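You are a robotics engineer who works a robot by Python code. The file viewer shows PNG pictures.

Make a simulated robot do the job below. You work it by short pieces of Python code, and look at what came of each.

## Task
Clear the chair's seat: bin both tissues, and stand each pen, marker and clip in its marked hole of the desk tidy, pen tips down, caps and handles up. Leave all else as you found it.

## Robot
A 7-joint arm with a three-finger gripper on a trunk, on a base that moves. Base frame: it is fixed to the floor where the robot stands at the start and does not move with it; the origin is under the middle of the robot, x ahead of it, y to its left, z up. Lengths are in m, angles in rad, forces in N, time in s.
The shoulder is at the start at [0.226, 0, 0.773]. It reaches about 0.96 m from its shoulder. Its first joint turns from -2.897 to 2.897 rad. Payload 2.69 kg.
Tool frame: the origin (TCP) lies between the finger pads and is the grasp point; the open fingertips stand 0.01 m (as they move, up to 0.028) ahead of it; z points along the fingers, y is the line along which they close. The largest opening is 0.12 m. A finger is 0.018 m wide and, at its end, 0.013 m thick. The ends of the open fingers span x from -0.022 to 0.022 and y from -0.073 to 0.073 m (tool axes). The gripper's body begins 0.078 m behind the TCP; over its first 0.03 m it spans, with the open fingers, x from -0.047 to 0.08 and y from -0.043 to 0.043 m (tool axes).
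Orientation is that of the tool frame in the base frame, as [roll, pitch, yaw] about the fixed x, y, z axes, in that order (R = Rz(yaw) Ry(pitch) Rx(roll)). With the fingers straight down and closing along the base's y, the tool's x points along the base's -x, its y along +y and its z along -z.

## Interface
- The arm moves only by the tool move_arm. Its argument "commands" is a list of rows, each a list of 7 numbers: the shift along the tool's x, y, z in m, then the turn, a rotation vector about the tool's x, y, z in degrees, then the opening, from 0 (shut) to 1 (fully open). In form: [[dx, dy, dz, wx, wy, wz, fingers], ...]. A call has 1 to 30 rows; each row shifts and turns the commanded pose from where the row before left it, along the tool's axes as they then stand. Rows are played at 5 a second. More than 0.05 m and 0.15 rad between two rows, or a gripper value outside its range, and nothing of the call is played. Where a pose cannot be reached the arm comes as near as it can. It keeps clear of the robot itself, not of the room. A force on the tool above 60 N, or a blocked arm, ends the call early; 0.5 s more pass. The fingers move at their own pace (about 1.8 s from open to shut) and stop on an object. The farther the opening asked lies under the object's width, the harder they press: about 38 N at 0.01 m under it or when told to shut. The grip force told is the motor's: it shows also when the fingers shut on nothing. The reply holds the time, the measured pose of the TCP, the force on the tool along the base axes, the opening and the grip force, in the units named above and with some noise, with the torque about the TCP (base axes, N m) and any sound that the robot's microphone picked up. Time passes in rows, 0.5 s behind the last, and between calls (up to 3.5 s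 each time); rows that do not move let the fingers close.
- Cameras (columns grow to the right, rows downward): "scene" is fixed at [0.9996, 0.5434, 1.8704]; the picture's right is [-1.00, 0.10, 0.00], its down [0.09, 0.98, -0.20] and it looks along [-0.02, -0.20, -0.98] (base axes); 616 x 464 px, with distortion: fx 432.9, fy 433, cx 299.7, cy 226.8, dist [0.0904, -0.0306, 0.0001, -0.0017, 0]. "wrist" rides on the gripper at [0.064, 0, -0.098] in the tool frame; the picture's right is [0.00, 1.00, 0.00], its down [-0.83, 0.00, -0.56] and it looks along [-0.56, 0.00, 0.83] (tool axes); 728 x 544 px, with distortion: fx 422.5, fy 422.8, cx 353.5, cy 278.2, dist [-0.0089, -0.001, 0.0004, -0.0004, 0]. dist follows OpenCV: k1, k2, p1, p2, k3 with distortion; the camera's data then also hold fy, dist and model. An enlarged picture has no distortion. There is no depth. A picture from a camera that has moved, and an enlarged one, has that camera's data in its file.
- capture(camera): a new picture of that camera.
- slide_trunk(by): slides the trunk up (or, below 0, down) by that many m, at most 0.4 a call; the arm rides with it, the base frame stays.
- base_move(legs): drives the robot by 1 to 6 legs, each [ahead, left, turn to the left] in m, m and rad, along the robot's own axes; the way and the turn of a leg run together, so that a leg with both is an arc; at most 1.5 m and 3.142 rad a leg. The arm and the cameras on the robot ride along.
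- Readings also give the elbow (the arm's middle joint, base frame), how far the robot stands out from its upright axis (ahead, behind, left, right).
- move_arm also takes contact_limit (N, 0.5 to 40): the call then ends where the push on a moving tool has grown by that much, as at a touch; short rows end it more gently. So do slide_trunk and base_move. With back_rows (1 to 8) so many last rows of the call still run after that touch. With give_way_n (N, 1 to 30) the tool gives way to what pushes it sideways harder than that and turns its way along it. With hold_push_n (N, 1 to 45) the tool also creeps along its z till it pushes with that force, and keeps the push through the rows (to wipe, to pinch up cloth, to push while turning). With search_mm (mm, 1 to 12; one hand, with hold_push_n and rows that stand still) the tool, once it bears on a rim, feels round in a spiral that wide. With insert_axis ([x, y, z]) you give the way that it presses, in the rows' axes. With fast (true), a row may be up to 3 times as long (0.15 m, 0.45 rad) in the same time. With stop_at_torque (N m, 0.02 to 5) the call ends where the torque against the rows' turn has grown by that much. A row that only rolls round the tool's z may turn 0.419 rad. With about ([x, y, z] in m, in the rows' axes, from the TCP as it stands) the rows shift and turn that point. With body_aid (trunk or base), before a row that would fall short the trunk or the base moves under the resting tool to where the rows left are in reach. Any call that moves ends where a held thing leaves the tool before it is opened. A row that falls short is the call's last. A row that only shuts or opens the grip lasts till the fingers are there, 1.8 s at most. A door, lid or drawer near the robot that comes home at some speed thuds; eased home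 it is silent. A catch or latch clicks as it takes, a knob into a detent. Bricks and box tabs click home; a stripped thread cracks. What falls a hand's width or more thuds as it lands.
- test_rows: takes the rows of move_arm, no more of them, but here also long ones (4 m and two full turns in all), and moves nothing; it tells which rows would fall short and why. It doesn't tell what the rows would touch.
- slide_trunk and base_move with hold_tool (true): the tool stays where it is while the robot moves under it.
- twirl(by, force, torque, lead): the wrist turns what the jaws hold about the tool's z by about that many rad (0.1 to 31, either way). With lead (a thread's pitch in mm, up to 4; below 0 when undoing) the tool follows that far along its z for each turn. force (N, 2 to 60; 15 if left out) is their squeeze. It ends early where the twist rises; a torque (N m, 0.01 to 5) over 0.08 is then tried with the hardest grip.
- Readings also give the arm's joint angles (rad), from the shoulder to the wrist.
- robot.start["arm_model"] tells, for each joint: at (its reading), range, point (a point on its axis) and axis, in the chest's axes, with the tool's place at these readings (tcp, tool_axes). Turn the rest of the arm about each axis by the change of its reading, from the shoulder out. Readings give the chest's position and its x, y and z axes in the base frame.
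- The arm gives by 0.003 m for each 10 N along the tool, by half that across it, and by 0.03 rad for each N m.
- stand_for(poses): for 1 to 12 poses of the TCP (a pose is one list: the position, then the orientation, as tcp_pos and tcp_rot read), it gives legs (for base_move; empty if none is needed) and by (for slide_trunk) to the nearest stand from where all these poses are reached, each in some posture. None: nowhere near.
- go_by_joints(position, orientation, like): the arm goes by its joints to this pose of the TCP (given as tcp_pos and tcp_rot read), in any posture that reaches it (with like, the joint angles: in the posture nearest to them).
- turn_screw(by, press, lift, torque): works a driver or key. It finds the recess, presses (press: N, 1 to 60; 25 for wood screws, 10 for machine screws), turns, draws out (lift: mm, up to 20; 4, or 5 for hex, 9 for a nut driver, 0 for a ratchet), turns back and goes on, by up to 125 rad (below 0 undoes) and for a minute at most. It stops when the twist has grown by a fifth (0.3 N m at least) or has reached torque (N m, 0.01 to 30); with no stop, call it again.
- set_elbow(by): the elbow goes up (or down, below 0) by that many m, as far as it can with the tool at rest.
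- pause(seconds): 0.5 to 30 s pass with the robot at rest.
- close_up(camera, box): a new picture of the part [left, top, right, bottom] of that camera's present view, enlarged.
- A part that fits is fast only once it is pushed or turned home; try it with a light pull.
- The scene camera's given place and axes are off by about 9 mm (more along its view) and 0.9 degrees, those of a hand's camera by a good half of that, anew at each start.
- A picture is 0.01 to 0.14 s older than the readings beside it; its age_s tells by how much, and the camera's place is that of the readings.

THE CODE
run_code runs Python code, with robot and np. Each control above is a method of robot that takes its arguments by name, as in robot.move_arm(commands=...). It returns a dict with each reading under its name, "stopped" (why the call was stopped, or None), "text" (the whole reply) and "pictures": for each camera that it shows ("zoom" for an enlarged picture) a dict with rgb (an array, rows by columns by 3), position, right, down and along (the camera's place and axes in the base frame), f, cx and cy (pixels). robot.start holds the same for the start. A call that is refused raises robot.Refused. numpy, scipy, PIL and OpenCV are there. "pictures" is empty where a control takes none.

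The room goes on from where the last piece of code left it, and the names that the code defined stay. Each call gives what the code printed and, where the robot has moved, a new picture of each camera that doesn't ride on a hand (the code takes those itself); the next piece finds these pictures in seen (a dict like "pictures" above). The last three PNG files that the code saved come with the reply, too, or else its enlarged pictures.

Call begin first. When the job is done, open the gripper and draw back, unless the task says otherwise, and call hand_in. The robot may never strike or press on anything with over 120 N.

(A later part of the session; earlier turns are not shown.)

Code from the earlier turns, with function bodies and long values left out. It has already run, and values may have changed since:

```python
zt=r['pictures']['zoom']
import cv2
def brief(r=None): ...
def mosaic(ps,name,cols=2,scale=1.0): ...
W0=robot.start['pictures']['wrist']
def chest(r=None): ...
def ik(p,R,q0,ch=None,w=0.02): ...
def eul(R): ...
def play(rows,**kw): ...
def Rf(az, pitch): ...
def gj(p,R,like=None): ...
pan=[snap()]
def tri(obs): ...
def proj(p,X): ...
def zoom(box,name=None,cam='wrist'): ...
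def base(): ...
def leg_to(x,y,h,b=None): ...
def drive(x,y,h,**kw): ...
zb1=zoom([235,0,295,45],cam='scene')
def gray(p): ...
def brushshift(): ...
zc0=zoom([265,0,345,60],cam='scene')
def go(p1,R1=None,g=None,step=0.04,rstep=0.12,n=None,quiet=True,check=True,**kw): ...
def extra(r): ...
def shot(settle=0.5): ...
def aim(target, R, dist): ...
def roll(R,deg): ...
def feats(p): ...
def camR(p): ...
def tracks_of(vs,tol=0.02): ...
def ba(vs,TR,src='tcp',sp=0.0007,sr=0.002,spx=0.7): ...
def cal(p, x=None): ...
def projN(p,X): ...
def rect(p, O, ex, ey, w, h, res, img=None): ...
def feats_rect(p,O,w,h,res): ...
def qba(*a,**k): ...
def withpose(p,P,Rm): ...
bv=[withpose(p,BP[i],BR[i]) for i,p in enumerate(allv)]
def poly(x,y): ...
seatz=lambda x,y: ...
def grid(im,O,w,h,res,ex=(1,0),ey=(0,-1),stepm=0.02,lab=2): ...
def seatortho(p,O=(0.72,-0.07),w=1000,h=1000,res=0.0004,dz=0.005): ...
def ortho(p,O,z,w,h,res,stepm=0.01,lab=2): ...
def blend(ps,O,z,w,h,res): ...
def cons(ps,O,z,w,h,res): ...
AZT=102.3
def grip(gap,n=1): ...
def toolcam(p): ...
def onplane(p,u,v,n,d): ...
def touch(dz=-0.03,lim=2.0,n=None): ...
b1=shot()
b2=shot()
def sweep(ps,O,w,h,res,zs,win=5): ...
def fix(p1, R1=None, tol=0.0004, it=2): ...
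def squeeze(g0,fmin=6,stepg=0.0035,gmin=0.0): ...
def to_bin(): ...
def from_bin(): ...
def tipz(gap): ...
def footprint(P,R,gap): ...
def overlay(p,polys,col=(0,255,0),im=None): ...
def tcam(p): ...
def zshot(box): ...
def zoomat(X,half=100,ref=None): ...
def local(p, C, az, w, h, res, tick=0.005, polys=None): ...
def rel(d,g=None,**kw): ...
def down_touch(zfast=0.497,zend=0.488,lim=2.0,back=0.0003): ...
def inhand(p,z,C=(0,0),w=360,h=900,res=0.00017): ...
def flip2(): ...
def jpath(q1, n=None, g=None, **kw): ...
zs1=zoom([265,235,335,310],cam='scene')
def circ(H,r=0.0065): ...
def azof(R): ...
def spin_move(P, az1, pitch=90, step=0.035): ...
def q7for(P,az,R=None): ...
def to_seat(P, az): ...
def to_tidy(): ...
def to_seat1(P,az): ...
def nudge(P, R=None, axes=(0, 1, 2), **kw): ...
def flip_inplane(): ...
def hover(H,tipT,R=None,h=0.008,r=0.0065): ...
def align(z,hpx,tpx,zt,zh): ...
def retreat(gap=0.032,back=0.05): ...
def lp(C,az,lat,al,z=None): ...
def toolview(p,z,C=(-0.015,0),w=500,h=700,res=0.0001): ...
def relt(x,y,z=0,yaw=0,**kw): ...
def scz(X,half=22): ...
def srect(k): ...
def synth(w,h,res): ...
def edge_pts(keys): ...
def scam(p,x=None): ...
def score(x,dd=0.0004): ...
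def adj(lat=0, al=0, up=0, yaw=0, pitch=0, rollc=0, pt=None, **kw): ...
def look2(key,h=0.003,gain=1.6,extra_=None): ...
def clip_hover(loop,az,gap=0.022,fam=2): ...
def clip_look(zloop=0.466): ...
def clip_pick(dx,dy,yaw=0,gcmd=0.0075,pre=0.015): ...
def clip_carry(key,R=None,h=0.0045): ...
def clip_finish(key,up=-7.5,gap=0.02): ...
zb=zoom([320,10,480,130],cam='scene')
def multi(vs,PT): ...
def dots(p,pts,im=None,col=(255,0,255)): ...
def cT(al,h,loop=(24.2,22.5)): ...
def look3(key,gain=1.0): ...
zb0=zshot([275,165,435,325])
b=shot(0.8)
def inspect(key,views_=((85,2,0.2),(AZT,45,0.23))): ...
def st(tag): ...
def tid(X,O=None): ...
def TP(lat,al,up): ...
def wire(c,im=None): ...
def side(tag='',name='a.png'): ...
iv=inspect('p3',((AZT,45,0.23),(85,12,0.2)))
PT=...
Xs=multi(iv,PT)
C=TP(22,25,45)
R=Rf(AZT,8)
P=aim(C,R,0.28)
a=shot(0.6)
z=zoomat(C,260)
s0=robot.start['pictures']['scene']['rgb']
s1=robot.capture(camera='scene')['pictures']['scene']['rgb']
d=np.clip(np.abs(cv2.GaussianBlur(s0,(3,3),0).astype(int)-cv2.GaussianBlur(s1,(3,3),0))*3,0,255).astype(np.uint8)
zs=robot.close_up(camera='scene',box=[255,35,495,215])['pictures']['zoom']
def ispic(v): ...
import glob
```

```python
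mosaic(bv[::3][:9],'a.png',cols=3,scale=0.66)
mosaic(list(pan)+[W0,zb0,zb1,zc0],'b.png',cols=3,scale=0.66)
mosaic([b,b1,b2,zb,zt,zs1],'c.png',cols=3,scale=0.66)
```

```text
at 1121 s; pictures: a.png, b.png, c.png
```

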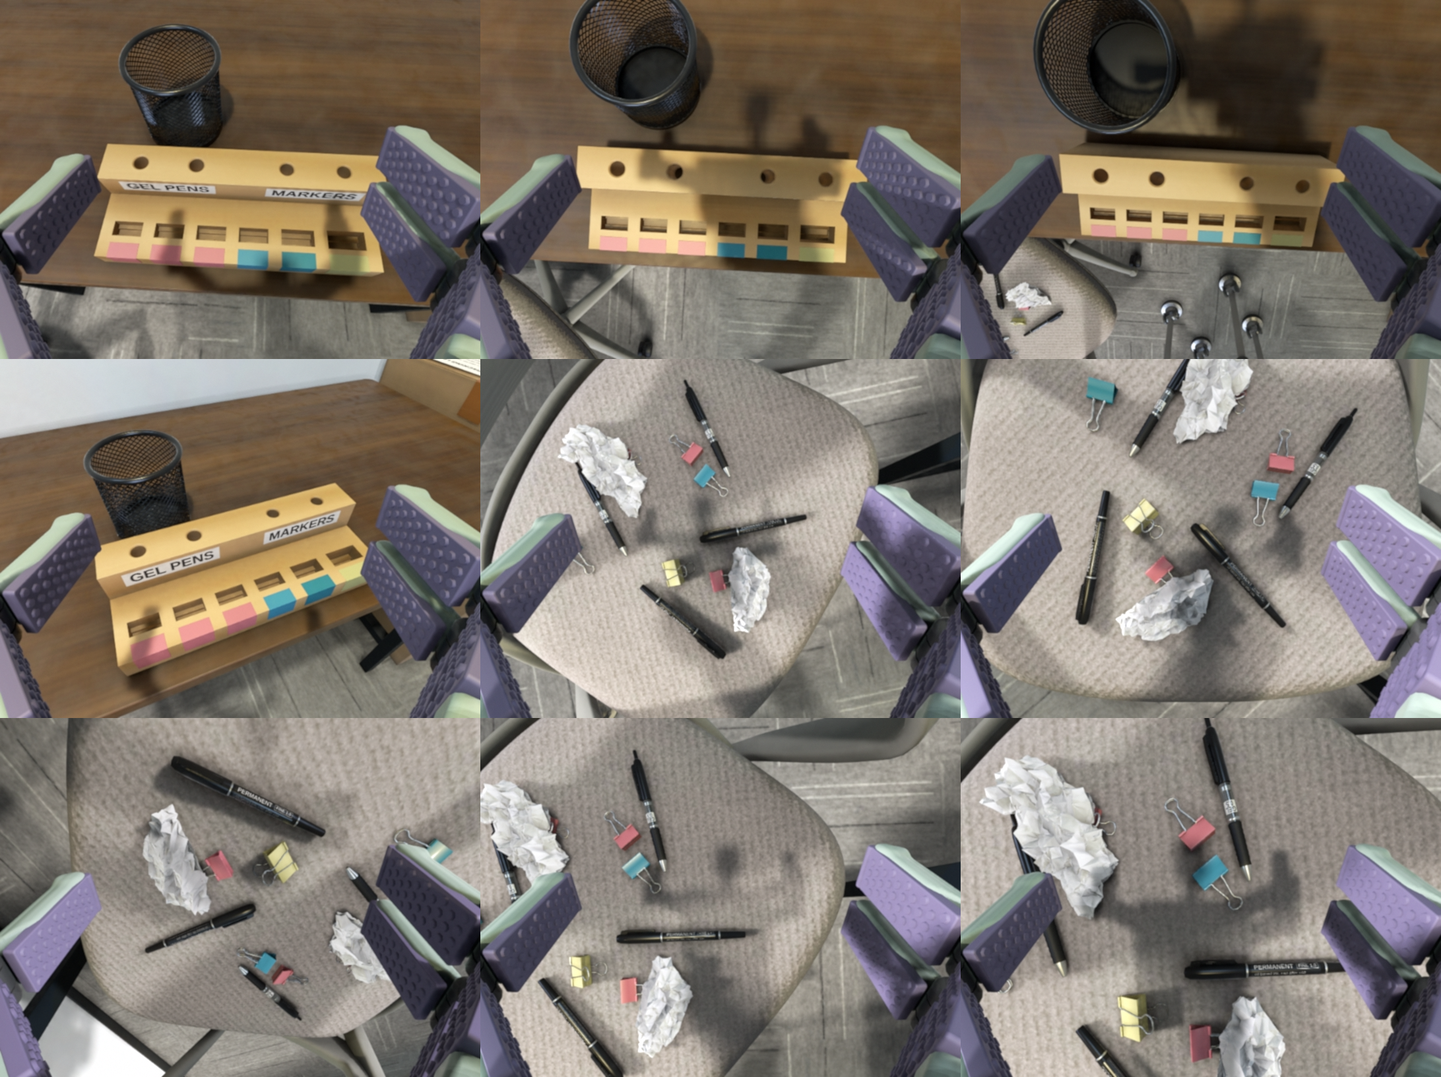

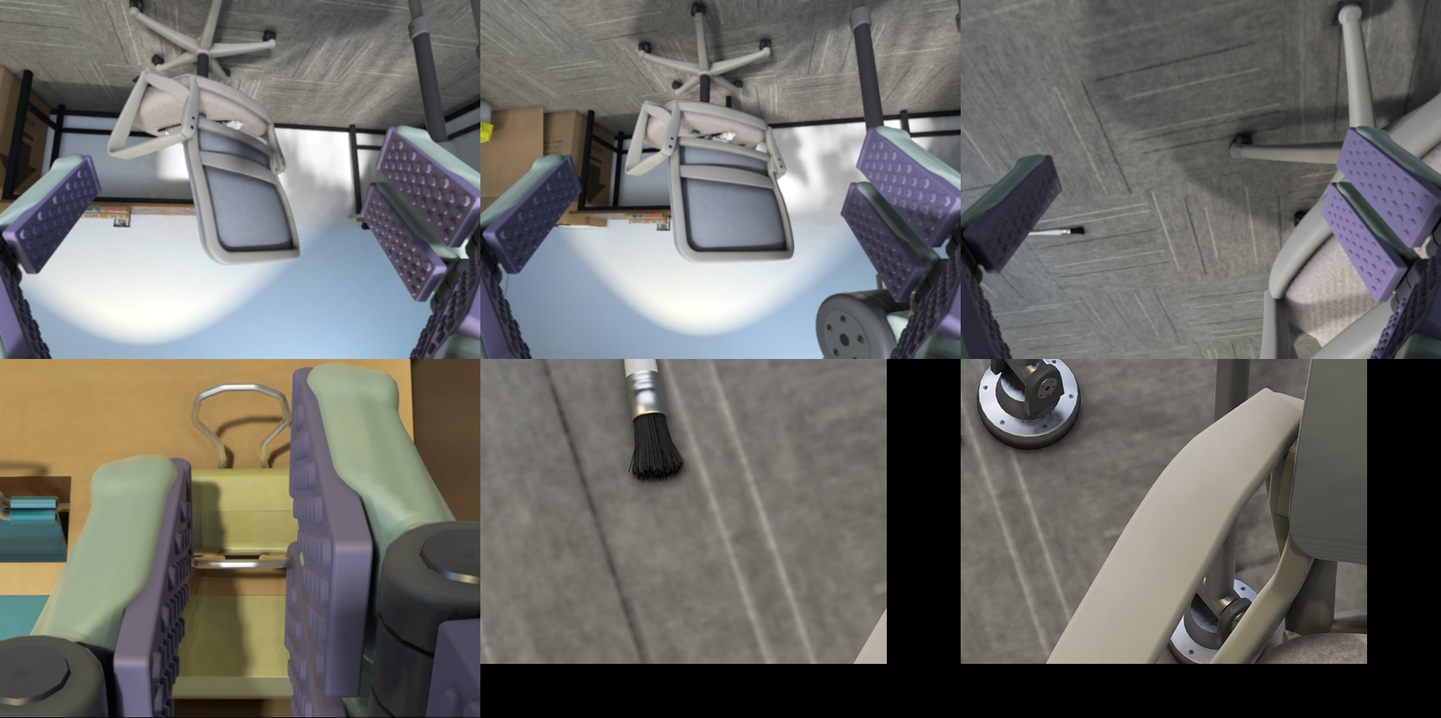

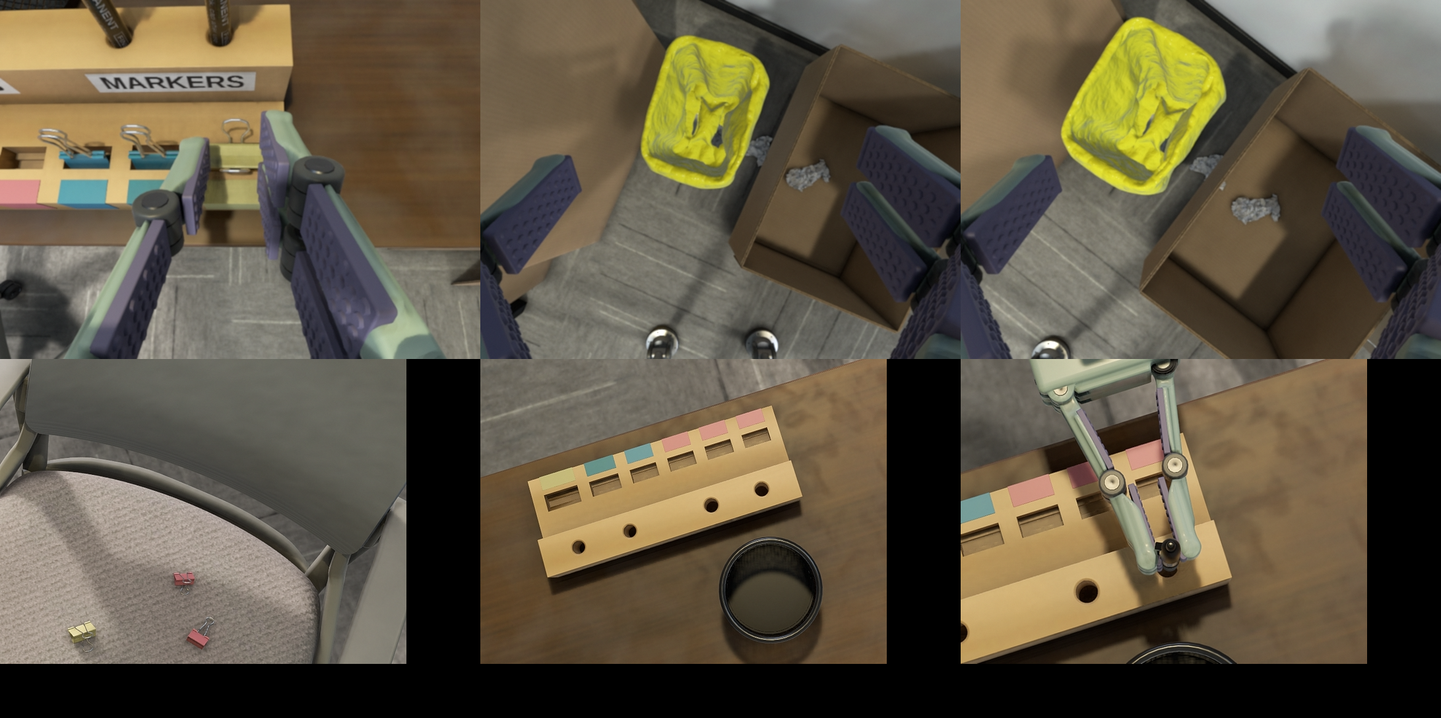

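```python
go([1.04,0.27,1.0],Rf(108,22),step=0.02)
a=shot(2.0);brief()
z=zoomat(C,200)
mosaic([a,z],'a.png')
```

```text
t 1124.7 pos [1.0384, 0.2712, 0.9983] rot [-3.141, -1.191, 1.884] F [0.1, 0.2, 1.2] gap 0.1201 gf 0.1 q [1.885, 1.738, -1.4, 2.559, 0.62, -1.243, -1.653] stopped None
at 1125 s; pictures: scene, a.png
```

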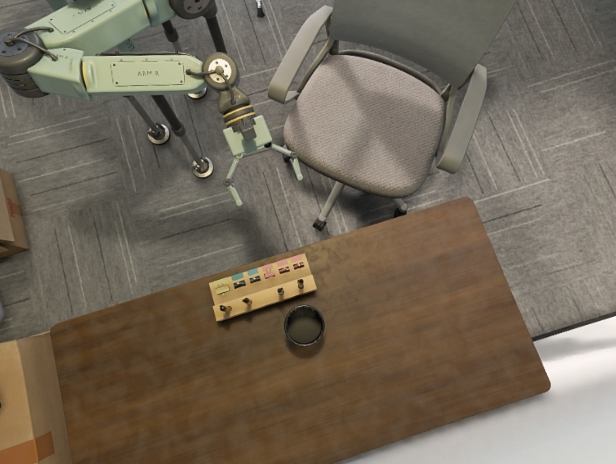

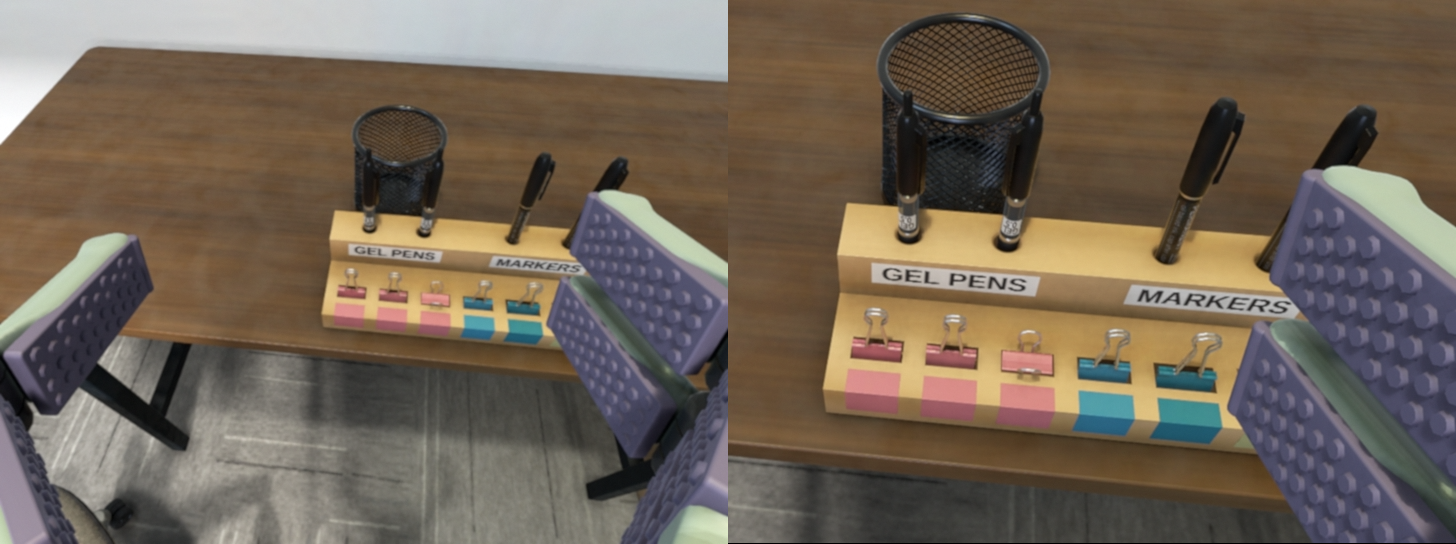

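Request:
hand_in()

```text
Handed in.
```

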